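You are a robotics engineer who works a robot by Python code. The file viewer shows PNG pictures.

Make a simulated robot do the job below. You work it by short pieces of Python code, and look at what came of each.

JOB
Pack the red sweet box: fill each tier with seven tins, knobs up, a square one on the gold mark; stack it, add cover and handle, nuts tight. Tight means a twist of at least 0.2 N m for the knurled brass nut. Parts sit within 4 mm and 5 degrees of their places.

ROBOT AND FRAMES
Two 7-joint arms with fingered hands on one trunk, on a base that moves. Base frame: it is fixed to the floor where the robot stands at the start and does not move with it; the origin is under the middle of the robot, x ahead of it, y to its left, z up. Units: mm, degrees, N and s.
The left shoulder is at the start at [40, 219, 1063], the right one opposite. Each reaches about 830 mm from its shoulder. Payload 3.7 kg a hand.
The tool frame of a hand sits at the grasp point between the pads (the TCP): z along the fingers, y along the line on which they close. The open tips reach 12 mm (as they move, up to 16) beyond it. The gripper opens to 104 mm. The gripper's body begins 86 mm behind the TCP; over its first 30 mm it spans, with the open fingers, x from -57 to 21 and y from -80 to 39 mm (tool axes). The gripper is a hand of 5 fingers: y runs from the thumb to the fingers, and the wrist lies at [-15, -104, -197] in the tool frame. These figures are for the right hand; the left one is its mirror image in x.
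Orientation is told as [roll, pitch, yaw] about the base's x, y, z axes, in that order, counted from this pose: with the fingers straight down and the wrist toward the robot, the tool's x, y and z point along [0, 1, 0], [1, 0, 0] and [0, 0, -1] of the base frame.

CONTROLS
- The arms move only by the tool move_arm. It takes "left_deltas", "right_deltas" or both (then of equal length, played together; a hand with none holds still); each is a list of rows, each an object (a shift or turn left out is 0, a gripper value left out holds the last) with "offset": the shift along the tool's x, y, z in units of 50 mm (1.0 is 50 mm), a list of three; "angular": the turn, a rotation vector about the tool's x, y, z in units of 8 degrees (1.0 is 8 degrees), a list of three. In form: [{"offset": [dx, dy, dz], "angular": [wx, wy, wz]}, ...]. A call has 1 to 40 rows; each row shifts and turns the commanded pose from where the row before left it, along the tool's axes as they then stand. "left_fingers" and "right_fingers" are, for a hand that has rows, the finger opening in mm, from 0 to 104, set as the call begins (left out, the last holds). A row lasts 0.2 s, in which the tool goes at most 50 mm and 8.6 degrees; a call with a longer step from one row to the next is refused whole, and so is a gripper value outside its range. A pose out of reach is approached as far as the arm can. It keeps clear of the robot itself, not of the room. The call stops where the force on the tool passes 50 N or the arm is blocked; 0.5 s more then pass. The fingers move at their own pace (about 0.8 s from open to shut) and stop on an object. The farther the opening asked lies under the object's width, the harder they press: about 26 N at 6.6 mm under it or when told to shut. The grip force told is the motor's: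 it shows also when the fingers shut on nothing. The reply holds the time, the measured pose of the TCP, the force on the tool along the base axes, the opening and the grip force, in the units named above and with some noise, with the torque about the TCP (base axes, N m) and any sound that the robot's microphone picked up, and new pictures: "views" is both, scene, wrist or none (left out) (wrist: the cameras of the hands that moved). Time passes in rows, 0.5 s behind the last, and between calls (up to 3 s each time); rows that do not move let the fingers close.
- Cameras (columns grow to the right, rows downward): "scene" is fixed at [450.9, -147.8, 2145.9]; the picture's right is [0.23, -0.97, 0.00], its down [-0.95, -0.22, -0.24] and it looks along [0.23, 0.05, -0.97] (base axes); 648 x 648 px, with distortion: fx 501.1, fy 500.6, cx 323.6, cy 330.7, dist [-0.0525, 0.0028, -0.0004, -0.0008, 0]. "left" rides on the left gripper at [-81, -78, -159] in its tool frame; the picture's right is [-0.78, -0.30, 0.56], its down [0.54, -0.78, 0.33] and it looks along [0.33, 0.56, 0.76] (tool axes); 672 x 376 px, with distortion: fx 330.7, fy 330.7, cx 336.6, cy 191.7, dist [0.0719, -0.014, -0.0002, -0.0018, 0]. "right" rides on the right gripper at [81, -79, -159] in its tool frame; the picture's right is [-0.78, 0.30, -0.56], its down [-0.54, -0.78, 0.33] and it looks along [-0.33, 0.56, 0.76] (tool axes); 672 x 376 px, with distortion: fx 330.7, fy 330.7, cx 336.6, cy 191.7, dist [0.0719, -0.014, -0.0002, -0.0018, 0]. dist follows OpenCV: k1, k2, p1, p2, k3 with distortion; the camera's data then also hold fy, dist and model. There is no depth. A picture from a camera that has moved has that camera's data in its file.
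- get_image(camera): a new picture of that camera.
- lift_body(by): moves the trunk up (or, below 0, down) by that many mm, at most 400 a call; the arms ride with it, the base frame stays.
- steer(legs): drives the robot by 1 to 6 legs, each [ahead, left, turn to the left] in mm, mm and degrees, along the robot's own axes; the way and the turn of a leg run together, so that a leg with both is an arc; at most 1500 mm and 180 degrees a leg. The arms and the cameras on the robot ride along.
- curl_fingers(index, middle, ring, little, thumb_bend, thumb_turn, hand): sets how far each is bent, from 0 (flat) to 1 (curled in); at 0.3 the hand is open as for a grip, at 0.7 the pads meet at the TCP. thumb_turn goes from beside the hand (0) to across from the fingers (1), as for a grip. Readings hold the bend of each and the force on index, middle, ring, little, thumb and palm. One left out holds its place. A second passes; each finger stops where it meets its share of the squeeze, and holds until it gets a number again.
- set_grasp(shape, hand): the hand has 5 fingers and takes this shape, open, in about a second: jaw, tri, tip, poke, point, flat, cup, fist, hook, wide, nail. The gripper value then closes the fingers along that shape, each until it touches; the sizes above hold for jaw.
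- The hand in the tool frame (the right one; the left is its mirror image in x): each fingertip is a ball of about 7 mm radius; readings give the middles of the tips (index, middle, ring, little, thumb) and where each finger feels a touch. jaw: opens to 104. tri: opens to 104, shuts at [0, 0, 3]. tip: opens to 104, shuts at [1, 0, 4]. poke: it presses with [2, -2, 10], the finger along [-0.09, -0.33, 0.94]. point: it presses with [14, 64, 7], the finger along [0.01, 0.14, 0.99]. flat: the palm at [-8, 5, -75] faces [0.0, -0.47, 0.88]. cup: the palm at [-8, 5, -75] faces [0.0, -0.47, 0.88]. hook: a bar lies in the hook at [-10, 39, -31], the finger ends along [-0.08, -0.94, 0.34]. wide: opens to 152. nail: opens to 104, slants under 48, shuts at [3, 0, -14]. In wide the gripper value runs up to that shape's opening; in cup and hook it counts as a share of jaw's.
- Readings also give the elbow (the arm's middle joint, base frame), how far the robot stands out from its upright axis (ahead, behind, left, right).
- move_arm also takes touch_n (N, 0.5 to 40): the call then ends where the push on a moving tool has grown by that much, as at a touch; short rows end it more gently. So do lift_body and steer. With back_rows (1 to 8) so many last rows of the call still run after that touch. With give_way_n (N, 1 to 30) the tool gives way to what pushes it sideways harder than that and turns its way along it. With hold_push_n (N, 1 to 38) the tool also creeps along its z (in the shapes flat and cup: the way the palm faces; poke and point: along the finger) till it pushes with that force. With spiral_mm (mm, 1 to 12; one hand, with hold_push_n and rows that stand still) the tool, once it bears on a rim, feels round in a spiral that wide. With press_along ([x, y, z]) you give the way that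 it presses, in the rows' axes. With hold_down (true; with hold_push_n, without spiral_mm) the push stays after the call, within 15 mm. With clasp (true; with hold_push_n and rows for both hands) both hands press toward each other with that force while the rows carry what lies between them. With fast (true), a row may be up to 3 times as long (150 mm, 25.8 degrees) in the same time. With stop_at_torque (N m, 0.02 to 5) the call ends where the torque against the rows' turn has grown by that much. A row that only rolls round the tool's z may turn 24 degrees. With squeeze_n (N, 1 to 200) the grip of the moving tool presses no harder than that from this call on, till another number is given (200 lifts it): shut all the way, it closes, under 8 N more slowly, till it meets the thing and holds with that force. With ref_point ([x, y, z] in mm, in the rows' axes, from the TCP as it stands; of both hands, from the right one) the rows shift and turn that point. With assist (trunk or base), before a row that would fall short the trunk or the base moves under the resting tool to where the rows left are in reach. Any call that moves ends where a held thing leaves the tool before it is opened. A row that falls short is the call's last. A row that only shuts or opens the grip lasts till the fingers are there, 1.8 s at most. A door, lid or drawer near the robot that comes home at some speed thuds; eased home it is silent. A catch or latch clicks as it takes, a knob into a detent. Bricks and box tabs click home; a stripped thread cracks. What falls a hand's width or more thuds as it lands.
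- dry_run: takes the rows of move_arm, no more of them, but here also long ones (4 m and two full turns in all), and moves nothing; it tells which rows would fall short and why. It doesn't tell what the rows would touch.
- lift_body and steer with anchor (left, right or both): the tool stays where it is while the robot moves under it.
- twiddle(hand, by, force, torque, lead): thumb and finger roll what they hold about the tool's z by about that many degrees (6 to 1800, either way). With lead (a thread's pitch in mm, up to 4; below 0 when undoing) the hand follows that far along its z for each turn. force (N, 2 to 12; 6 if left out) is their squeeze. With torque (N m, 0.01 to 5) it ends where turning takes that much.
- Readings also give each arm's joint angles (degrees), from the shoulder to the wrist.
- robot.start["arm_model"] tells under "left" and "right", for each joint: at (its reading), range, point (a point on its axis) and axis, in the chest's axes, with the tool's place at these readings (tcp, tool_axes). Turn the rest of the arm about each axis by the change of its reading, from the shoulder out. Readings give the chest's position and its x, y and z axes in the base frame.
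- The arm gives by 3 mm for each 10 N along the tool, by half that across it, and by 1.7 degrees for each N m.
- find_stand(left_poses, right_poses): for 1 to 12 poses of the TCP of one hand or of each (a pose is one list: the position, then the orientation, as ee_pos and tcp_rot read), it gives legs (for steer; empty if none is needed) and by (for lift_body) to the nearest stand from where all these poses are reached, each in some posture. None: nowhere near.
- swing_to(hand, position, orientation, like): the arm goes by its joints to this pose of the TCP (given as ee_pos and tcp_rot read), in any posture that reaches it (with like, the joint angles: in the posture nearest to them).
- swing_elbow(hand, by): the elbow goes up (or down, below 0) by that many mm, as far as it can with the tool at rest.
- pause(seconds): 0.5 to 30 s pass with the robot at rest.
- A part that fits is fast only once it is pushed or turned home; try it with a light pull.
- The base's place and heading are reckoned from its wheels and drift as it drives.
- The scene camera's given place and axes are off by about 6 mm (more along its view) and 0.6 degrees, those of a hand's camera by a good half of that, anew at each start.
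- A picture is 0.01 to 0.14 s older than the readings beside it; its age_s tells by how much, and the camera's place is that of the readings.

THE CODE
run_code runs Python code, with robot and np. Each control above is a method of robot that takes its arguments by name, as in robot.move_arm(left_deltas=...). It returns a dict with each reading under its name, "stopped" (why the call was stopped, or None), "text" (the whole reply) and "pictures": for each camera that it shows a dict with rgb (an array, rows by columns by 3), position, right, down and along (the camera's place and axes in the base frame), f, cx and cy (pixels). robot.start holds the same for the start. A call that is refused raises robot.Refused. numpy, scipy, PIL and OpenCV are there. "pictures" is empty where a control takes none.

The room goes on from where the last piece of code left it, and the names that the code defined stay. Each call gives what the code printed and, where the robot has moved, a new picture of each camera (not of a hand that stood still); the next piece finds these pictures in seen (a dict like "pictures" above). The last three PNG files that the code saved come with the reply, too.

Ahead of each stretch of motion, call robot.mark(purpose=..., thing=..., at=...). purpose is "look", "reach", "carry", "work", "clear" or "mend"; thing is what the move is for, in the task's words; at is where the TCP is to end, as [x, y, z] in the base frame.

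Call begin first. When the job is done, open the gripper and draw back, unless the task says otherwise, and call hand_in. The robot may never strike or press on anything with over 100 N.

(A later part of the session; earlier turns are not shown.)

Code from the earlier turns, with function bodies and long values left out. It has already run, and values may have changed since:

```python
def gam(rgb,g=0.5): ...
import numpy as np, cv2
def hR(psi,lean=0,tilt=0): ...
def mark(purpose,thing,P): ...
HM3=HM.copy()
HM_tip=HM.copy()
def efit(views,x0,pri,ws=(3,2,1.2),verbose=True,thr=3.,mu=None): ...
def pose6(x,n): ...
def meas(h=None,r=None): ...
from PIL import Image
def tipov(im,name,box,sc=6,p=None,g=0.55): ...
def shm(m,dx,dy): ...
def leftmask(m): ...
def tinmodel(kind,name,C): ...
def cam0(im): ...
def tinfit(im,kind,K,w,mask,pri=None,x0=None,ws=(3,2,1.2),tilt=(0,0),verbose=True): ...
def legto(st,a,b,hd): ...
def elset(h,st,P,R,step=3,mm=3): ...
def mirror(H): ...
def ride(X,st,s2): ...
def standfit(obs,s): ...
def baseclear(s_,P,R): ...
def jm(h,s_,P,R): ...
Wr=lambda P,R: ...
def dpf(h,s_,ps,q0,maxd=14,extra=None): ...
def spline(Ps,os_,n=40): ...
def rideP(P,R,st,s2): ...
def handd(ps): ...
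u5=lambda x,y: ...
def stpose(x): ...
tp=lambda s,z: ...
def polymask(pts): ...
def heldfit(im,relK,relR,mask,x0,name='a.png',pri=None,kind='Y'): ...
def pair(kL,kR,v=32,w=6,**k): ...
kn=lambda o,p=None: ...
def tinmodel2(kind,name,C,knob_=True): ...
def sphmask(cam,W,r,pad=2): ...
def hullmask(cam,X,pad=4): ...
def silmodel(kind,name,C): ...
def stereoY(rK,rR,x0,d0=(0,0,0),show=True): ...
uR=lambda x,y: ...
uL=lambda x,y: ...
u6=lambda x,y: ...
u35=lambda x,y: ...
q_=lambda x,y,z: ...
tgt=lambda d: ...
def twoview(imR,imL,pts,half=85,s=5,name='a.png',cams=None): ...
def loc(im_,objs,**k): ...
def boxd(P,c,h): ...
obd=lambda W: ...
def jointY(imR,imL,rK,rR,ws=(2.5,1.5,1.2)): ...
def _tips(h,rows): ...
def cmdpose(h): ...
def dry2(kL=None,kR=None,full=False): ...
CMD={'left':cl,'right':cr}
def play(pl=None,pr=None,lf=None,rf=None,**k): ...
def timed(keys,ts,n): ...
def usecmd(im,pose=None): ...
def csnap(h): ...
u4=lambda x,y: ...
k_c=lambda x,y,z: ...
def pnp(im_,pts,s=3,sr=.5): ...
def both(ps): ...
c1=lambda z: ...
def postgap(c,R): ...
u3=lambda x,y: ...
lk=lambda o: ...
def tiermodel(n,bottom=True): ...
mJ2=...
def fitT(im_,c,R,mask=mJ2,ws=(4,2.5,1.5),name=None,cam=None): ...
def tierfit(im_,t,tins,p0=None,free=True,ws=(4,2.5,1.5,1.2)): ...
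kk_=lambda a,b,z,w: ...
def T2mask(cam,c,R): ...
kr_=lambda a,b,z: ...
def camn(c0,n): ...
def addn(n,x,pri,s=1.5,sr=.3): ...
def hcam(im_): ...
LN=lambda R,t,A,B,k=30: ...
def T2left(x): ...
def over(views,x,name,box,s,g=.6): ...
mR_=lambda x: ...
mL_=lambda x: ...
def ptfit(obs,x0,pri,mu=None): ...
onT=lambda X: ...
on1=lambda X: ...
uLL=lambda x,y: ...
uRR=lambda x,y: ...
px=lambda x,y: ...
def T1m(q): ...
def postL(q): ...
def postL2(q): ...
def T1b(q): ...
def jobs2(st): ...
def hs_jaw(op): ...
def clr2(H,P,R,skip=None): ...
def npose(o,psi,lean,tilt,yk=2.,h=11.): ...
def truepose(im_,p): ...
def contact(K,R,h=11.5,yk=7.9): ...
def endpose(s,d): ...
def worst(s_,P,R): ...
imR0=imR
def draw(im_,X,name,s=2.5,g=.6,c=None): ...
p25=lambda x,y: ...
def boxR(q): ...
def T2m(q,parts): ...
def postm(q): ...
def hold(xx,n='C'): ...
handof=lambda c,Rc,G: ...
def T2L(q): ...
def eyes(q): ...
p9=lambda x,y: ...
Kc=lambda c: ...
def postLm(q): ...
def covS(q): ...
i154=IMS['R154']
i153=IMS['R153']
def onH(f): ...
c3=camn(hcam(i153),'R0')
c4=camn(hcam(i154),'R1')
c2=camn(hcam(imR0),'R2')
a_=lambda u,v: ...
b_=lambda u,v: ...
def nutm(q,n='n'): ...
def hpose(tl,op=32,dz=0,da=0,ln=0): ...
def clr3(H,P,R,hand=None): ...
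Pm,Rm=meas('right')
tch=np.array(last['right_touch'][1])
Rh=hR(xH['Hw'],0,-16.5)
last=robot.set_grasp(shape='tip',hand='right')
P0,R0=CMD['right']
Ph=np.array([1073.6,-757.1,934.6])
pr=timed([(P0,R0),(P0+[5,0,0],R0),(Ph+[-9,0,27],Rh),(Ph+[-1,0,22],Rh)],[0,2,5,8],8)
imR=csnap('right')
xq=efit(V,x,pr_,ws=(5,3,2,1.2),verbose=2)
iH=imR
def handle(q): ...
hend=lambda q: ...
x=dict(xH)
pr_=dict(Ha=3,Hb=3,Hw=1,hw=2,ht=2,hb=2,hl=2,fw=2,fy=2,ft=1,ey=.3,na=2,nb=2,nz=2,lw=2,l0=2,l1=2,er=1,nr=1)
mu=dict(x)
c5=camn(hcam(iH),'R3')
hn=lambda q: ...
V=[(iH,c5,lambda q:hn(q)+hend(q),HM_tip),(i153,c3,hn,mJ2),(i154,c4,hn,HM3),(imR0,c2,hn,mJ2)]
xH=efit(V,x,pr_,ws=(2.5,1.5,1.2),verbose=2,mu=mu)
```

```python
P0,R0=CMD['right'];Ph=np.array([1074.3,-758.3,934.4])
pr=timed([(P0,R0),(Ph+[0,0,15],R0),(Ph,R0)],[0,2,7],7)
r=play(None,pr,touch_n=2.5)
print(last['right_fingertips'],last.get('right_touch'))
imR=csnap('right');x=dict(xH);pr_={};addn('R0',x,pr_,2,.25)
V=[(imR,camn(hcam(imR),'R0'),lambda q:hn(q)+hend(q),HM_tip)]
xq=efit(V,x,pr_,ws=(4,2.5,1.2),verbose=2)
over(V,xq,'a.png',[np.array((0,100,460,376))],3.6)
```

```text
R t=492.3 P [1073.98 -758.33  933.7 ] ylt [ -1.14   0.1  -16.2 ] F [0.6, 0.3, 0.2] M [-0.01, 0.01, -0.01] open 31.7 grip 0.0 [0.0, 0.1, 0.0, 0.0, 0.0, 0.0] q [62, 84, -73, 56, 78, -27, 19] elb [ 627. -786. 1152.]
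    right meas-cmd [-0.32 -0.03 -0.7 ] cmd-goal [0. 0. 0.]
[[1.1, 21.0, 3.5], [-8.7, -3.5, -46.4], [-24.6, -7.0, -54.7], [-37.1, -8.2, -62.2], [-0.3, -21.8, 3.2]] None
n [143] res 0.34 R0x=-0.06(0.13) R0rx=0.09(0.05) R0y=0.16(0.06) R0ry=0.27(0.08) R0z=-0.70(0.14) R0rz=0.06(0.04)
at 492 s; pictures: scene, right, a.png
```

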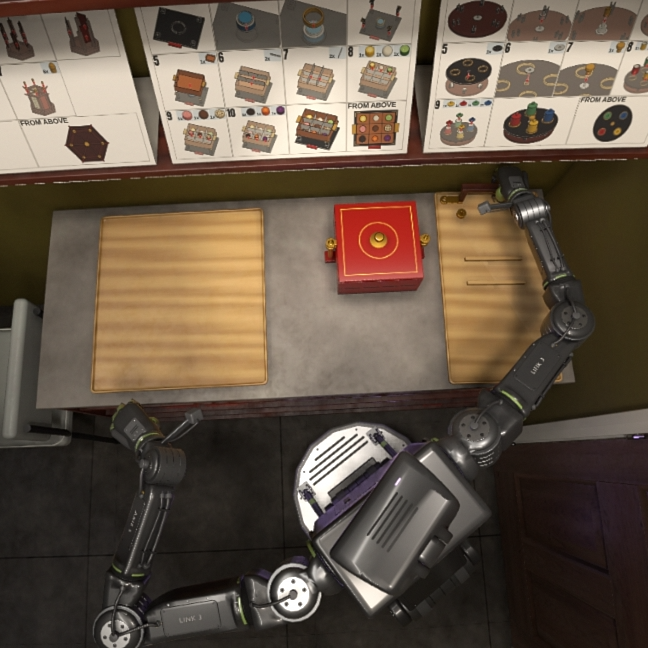

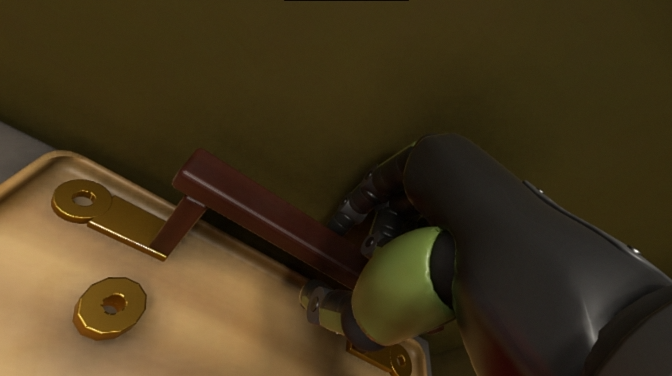

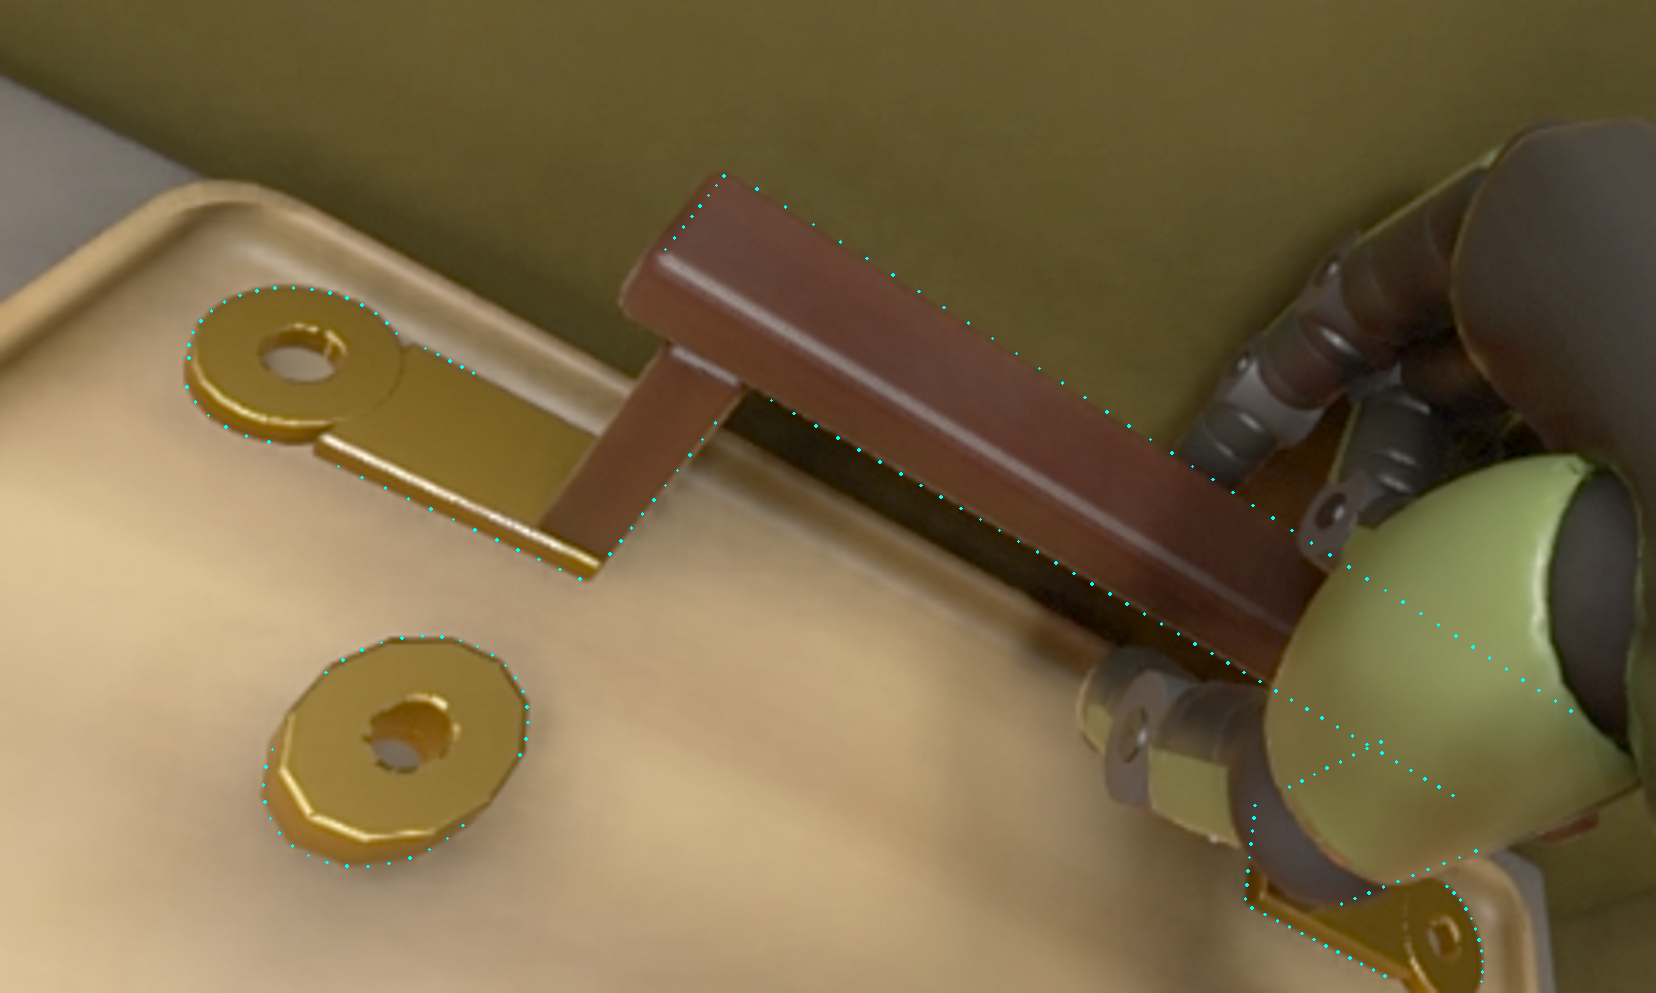

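```python
P0,R0=CMD['right'];P1=P0+[.8,0,.4]
r=play(None,[(P0,R0),(P0+[.3,0,.4],R0),(P1,R0),(P1,R0),(P1,R0),(P1,R0)],rf=0,squeeze_n=9)
print(last['right_fingertips'],last.get('right_touch'))
assert 14<last['right_opening']<28
def fitH(x0,name=None,ws=(5,3,2,1.2),mk=None):
    im_=csnap('right');x=dict(xH);x.update(x0);V=[(im_,cam0(im_),lambda q:handle(q)+hend(q),HM_tip if mk is None else mk)]
    x=efit(V,x,dict(Ha=4,Hb=4,Hz=4,Hw=3,Hrx=4,Hry=5),ws=ws)
    if name: over(V,x,name,[np.array((0,80,480,376))],3.4)
    return im_,x
imR,x1=fitH(dict(Hrx=0,Hry=0,Hz=867.4))
mark('carry','handle',P1+[-10,0,14])
r=play(None,timed([(P1,R0),(P1+[-1,0,6],R0),(P1+[-10,0,14],R0)],[0,2,5],5))
print(last['right_fingertips'],last.get('right_touch'))
imR,x2=fitH(dict(Ha=x1['Ha']-10,Hb=x1['Hb'],Hz=x1['Hz']+14,Hw=x1['Hw'],Hrx=x1['Hrx'],Hry=x1['Hry']),'a.png')
```

```text
R t=494.2 P [1074.08 -758.36  933.2 ] ylt [ -1.14   0.1  -16.2 ] F [0.04, 0.05, -0.12] M [0.01, 0.0, -0.01] open 21.2 grip 8.7 [7.2, 0.0, 0.0, 0.0, 7.2, 0.0] q [62, 84, -73, 56, 78, -27, 19] elb [ 628. -786. 1147.]
    right meas-cmd [-1.02 -0.06 -1.6 ] cmd-goal [0. 0. 0.]
[[1.1, 16.7, 3.8], [-8.8, -2.7, -55.6], [-25.3, -6.3, -64.1], [-36.0, -7.2, -69.3], [0.3, -16.3, 2.7]] [[1.6, 13.4, 1.7], None, None, None, [1.4, -10.6, 3.9]]
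n [95] res 0.38 Ha=1077.52(0.20) Hb=-757.68(0.07) Hz=868.12(0.24) Hw=-1.61(0.08) Hrx=-0.90(0.06) Hry=-1.71(0.10)
R t=495.6 P [1064.28 -758.08  948.9 ] ylt [ -1.14   0.1  -16.2 ] F [-0.1, -0.4, -1.0] M [-0.02, -0.01, 0.0] open 19.9 grip 8.8 [6.2, 0.0, 0.0, 0.0, 5.6, 0.0] q [62, 87, -72, 61, 75, -29, 22] elb [ 620. -797. 1156.]
    right meas-cmd [-0.82  0.22  0.1 ] cmd-goal [0. 0. 0.]
[[0.7, 14.5, 3.2], [-8.0, -3.1, -59.2], [-25.7, -4.5, -65.0], [-36.9, -5.2, -70.0], [1.2, -10.6, 2.2]] [[-4.8, 13.4, 10.4], None, None, None, [1.1, -5.7, 2.7]]
n [67] res 0.53 Ha=1066.44(0.23) Hb=-757.62(0.08) Hz=882.70(0.26) Hw=-2.00(0.09) Hrx=-0.32(0.08) Hry=-3.31(0.14)
at 496 s; pictures: scene, right, a.png
```

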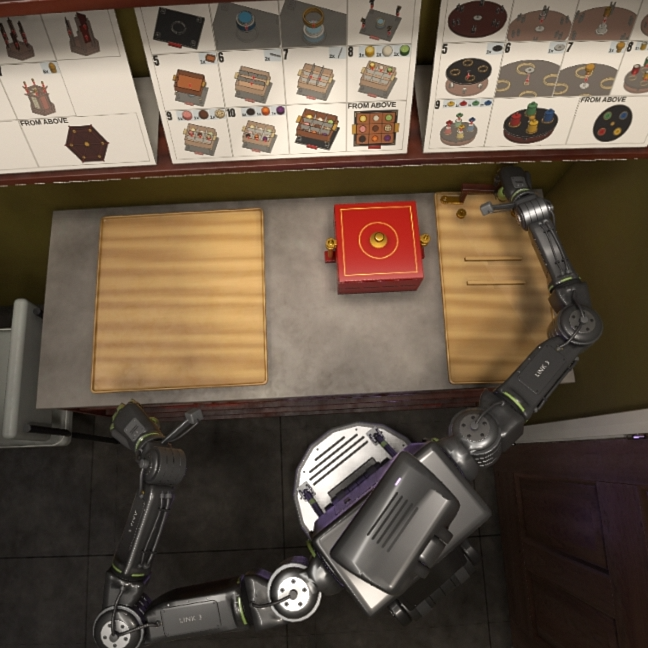

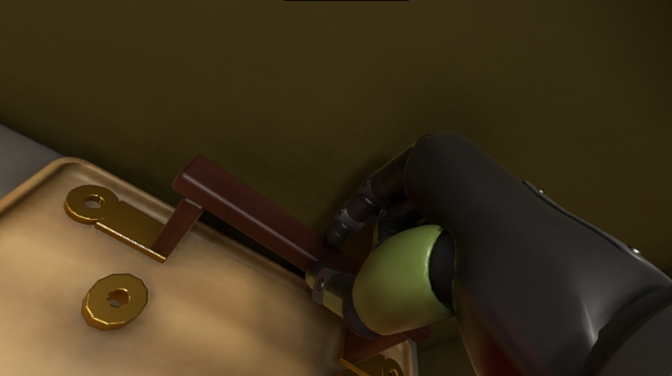

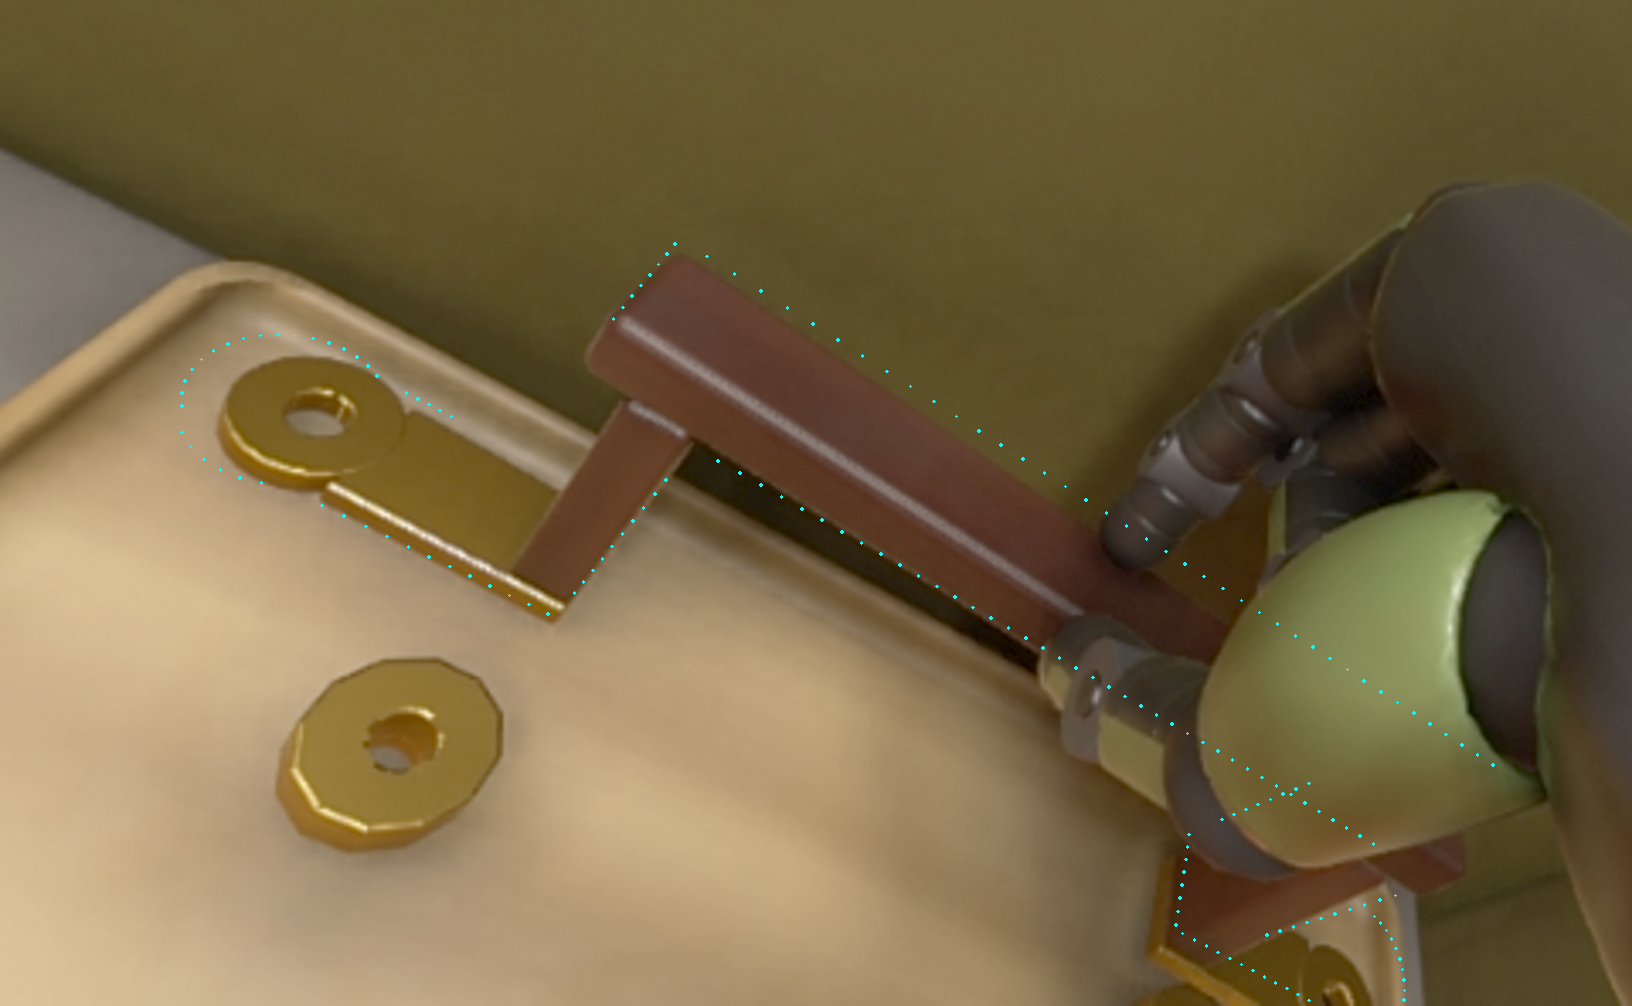

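```python
a_=lambda u,v:np.array([u/3.4-.5,80+v/3.4-.5]);c_=cam0(imR)
obs=[(c_,onH(lambda q:(0,q['ey'],q['ft'])),a_(320,411),.5),(c_,onH(lambda q:(-q['fw']+.5,q['fy'],0)),a_(556,624),.5),(c_,onH(lambda q:(q['hw']-.8,q['hl']-.8,q['ht']-.8)),a_(683,252),.8),(c_,onH(lambda q:(-q['hw']+.8,q['hl']-.8,q['hb']+.8)),a_(586,362),.8),
(c_,onH(lambda q:(-q['fw']+.5,-q['fy'],0)),a_(1148,950),.5),(c_,onH(lambda q:(-q['hw']+.8,-q['hl']+.8,q['hb']+.8)),a_(1420,897),.8),(c_,onH(lambda q:(0,-q['ey'],q['ft'])),a_(1335,1000),1.)]
x3=ptfit(obs,x2,dict(Ha=15,Hb=15,Hz=15,Hw=10,Hrx=10,Hry=20))
V=[(imR,c_,lambda q:handle(q)+hend(q),HM_tip)]
x3=efit(V,x3,dict(Ha=4,Hb=4,Hz=4,Hw=3,Hrx=4,Hry=5),ws=(2.5,1.5,1.2));over(V,x3,'a.png',[np.array((0,80,480,376))],3.4)
R_,t_=pose6(x3,'H');P,R=CMD['right']
print('tips in handle frame',[(R_.T@(P+R@np.array(t)-t_)).round(1) for t in (last['right_fingertips'][0],last['right_fingertips'][4])])
print('foot corners z',[(t_+R_@[a,b,0]).round(1) for a in(-12,12) for b in(-122,122)])
```

```text
res [-1.   0.6  0.8 -2.1  0.6 -1.3  0.   2.5  0.1  0.9 -1.4 -0.9  1.5  0.7] {'Ha': 1068.0, 'Hb': -758.55, 'Hz': 871.33, 'Hw': -5.45, 'Hrx': -1.17, 'Hry': 1.77}
n [112] res 0.29 Ha=1067.99(0.12) Hb=-759.06(0.06) Hz=869.80(0.16) Hw=-5.46(0.06) Hrx=-0.99(0.06) Hry=2.28(0.10)
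tips in handle frame [array([ 8.7,  0.6, 80.5]), array([-15.3,  -0.6,  73.4])]
foot corners z [array([1044.5, -879.3,  872.8]), array([1067.6, -636.5,  867.7]), array([1068.4, -881.6,  871.9]), array([1091.5, -638.8,  866.8])]
at 496 s; pictures: a.png
```

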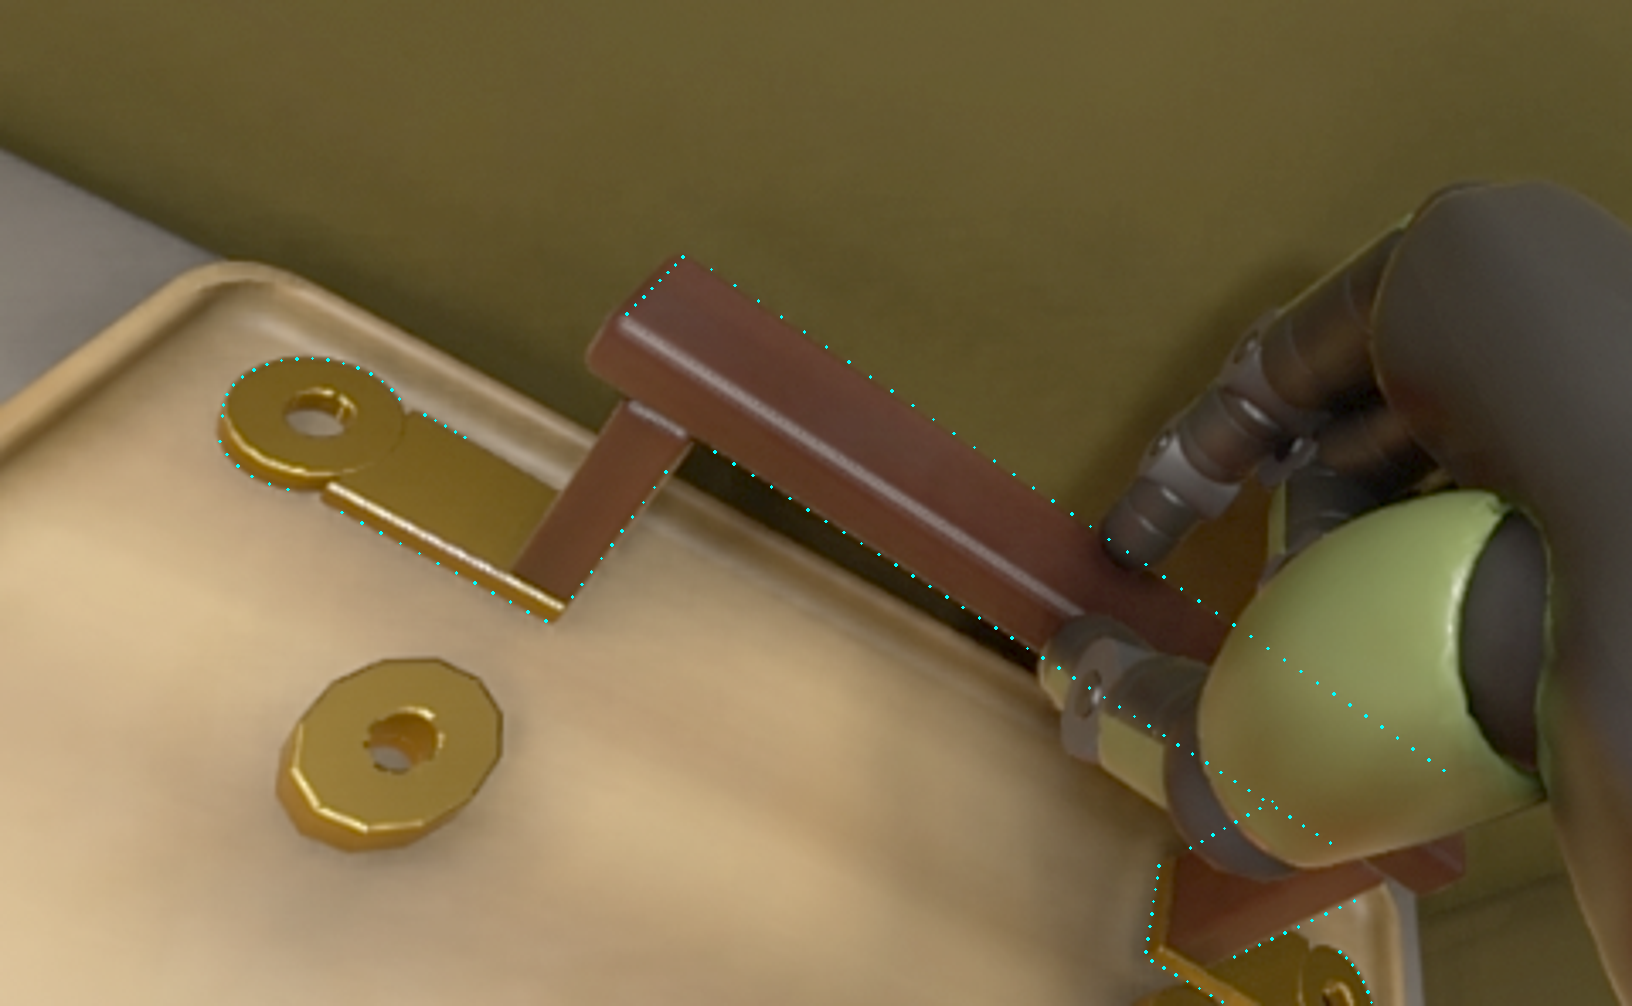

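```python
r=robot.get_image(camera='right');print(r['text'][:1500])
imR,x4=fitH({k:x3[k] for k in('Ha','Hb','Hz','Hw','Hrx','Hry')},'a.png')
```

```text
taken
n [113] res 0.27 Ha=1068.01(0.12) Hb=-759.08(0.06) Hz=869.77(0.16) Hw=-5.45(0.06) Hrx=-0.98(0.06) Hry=2.26(0.10)
at 496 s; pictures: a.png
```

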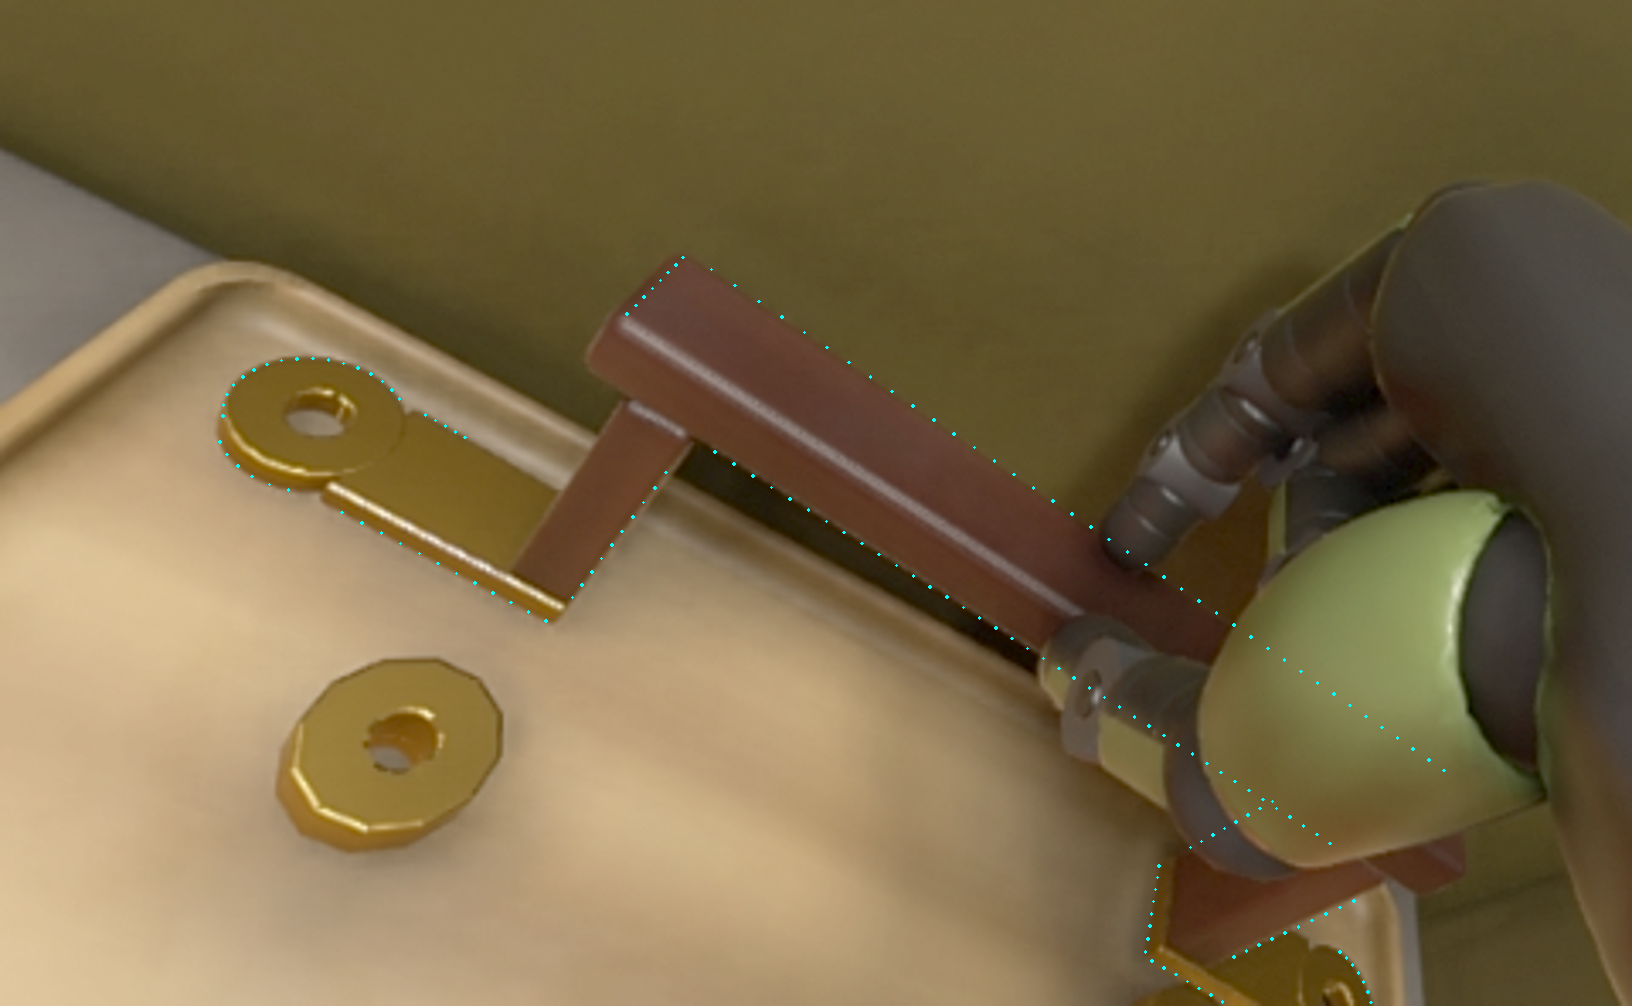

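```python
P0,R0=CMD['right']
mark('mend','handle',P0-[0,0,3])
r=play(None,[(P0,R0),(P0-[0,0,1.5],R0),(P0-[0,0,3],R0)])
print(last['right_fingertips'],last.get('right_touch'))
P1=P0-[0,0,3]
r=play(None,[(P1,R0),(P1,R0),(P1+[0,0,.5],R0)],rf=27)
print(last['right_fingertips'],last.get('right_touch'))
imR,x4=fitH(dict(Ha=1068,Hb=-759,Hz=867.3,Hw=-5.4,Hrx=0,Hry=0),'a.png')
```

```text
R t=496.5 P [1064.93 -756.91  946.5 ] ylt [ -1.14   0.1  -16.2 ] F [-0.3, 0.1, -1.0] M [0.02, -0.02, -0.03] open 19.1 grip 8.7 [5.9, 0.1, 0.0, 0.0, 5.2, 0.1] q [62, 86, -72, 61, 76, -29, 22] elb [ 618. -796. 1158.]
    right meas-cmd [-0.17  1.39  0.7 ] cmd-goal [0. 0. 0.]
[[0.7, 14.5, 3.2], [-8.0, -3.1, -59.2], [-25.7, -4.5, -65.0], [-36.9, -5.2, -70.0], [1.6, -11.2, 1.3]] [[-4.0, 13.6, 10.4], None, None, None, [0.8, -6.1, 3.1]]
R t=497.6 P [1064.33 -756.43  946.2 ] ylt [ -1.14   0.1  -16.2 ] F [0.2, 0.2, 0.3] M [0.01, -0.02, 0.02] open 25.9 grip 0.1 [0.4, 0.0, 0.0, 0.0, 0.1, 0.0] q [62, 86, -72, 61, 76, -28, 22] elb [ 620. -796. 1155.]
    right meas-cmd [-0.77  1.87 -0.1 ] cmd-goal [0. 0. 0.]
[[0.2, 17.5, 2.3], [-8.0, -3.1, -59.2], [-25.7, -4.5, -65.0], [-36.9, -5.2, -70.0], [1.3, -15.8, 2.0]] [[0.6, 16.7, 7.9], None, None, None, None]
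n [115] res 0.27 Ha=1068.31(0.11) Hb=-757.06(0.05) Hz=867.97(0.16) Hw=-5.69(0.06) Hrx=0.11(0.06) Hry=1.08(0.09)
at 498 s; pictures: scene, right, a.png
```

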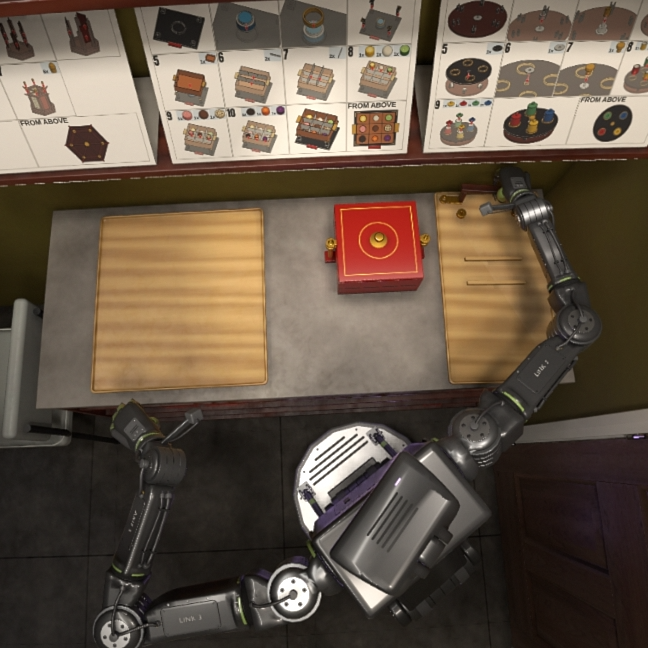

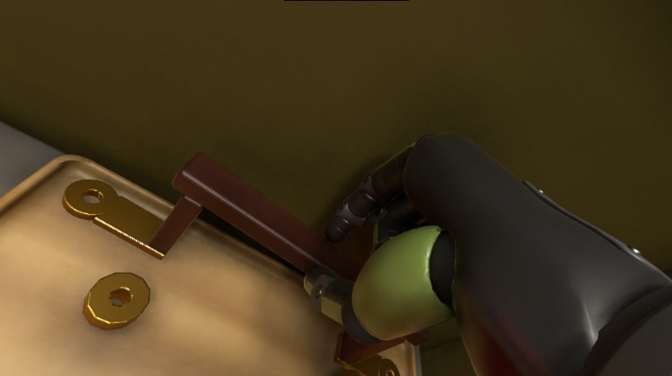

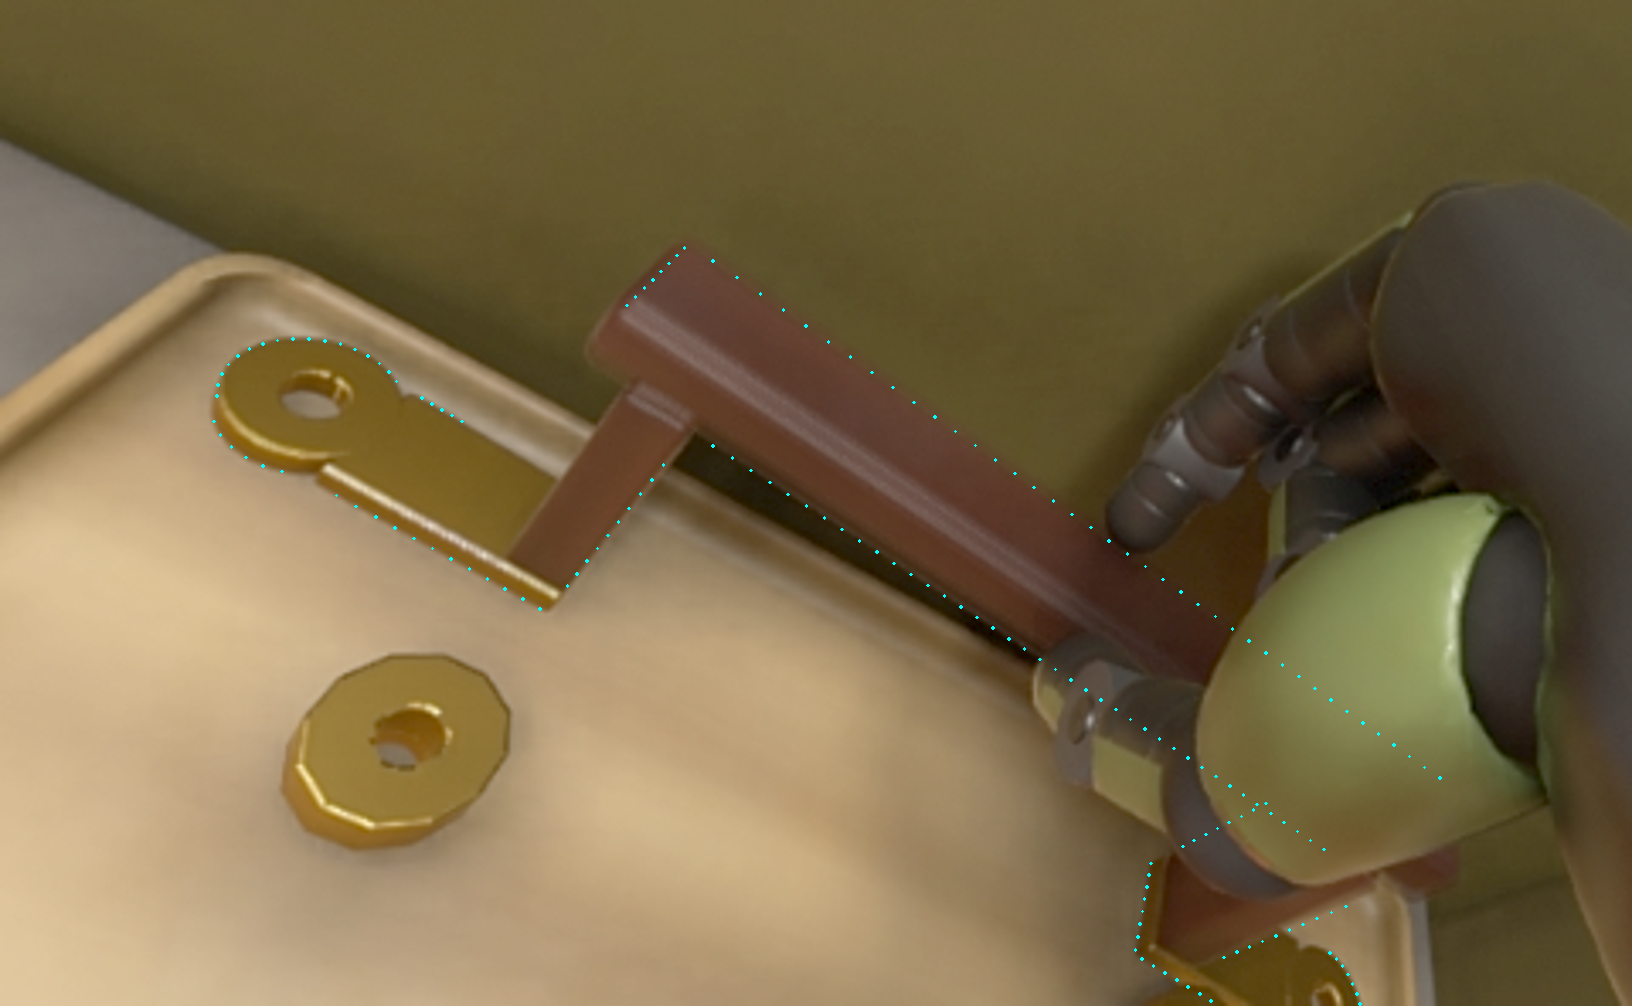

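```python
last=robot.pause(seconds=.5);print(last['right_opening'],last['right_fingertips'],last.get('right_touch'),last['right_force'])
imR,x4=fitH(dict(Ha=1068.3,Hb=-757,Hz=867.6,Hw=-5.6,Hrx=0,Hry=0),'a.png')
x=dict(xH);pr_={};addn('R0',x,pr_,2,.05)
V=[(imR,camn(hcam(imR),'R0'),nutm,HM_tip)];pr_.pop('R0z');x['R0z']=-.8
xq=efit(V,x,pr_,ws=(4,2.5,1.2),verbose=2)
Image.fromarray(gam(imR['c']['rgb'],.5)).crop((310,120,440,260)).resize((1040,1120),Image.BICUBIC).save('b.png')
```

```text
25.5 [[1.0, 16.8, 3.3], [-8.0, -3.1, -59.2], [-25.7, -4.5, -65.0], [-36.9, -5.2, -70.0], [1.3, -15.8, 2.0]] [None, None, None, None, [0.9, -8.1, 4.2]] [-0.2, -0.2, 0.6]
n [111] res 0.28 Ha=1068.19(0.11) Hb=-757.10(0.06) Hz=867.88(0.16) Hw=-5.74(0.06) Hrx=0.03(0.06) Hry=0.76(0.10)
n [33] res 0.42 R0x=-0.13(0.12) R0rx=0.01(0.05) R0y=1.02(0.10) R0ry=0.00(0.05) R0rz=-0.00(0.05)
at 498 s; pictures: scene, a.png, b.png
```

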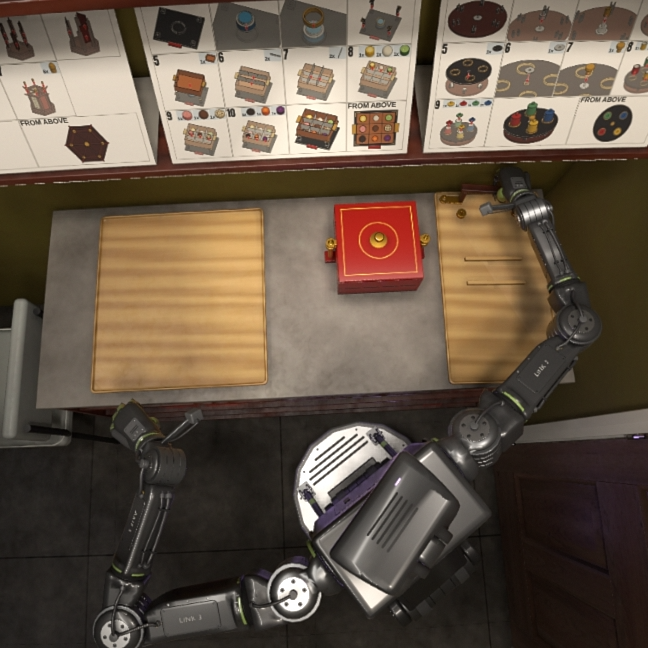

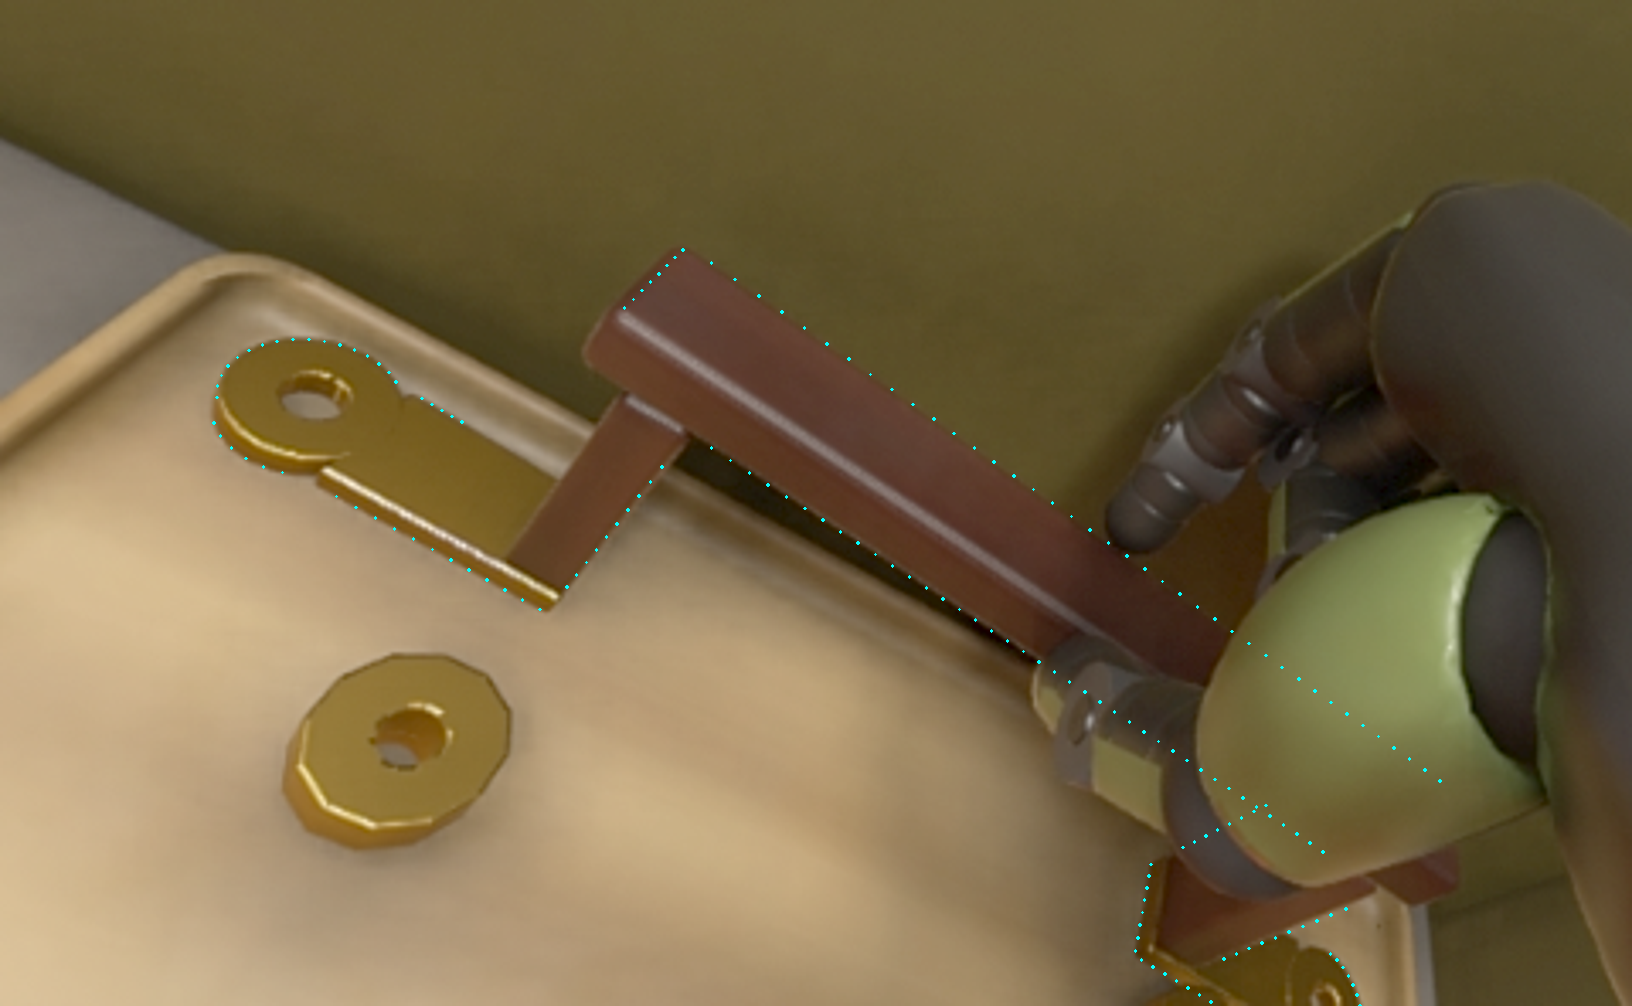

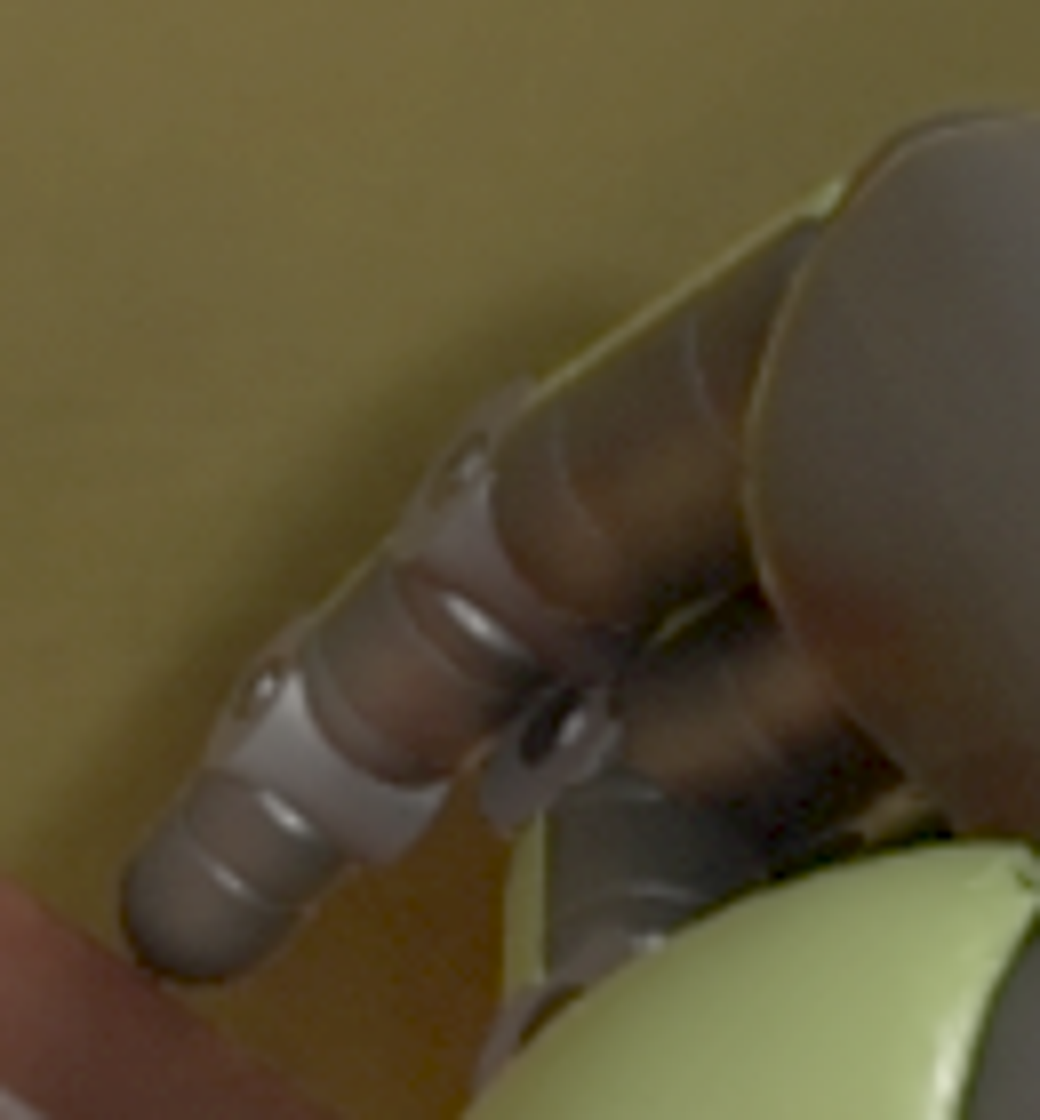

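```python
P0,R0=CMD['right'];Rh=hR(-5.7,0,-6);P1=np.array([1065.3,-757.6,950.])
r=play(None,timed([(P0,R0),(P0+[0,0,1],R0),(P1,Rh)],[0,1,5],5),rf=32,touch_n=2.5)
print(last['right_fingertips'],last.get('right_touch'))
imR,x4=fitH(dict(Ha=1068.3,Hb=-757,Hz=867.6,Hw=-5.7,Hrx=0,Hry=0),'a.png')
R_,t_=pose6(x4,'H');P,R=CMD['right']
print('tips in handle frame',[(R_.T@(P+R@np.array(t)-t_)).round(1) for t in (last['right_fingertips'][0],last['right_fingertips'][4])])
```

```text
R t=499.6 P [1064.42 -757.6   950.8 ] ylt [-5.57  0.   -5.9 ] F [0.2, 0.0, 0.5] M [-0.02, -0.02, 0.02] open 32.7 grip 0.0 [0.1, 0.0, 0.0, 0.0, 0.0, 0.0] q [69, 80, -68, 50, 76, -46, 16] elb [ 644. -771. 1148.]
    right meas-cmd [-0.88 -0.    0.8 ] cmd-goal [0. 0. 0.]
[[0.2, 21.9, 4.7], [-7.8, -4.3, -47.6], [-24.6, -7.5, -56.6], [-36.8, -8.0, -62.2], [-0.7, -23.6, 2.7]] None
n [96] res 0.42 Ha=1070.07(0.35) Hb=-756.76(0.10) Hz=863.55(0.60) Hw=-5.10(0.14) Hrx=0.16(0.12) Hry=-0.76(0.19)
tips in handle frame [array([18.7, -1. , 83.8]), array([-26.8,  -1.4,  81.7])]
at 500 s; pictures: scene, right, a.png
```

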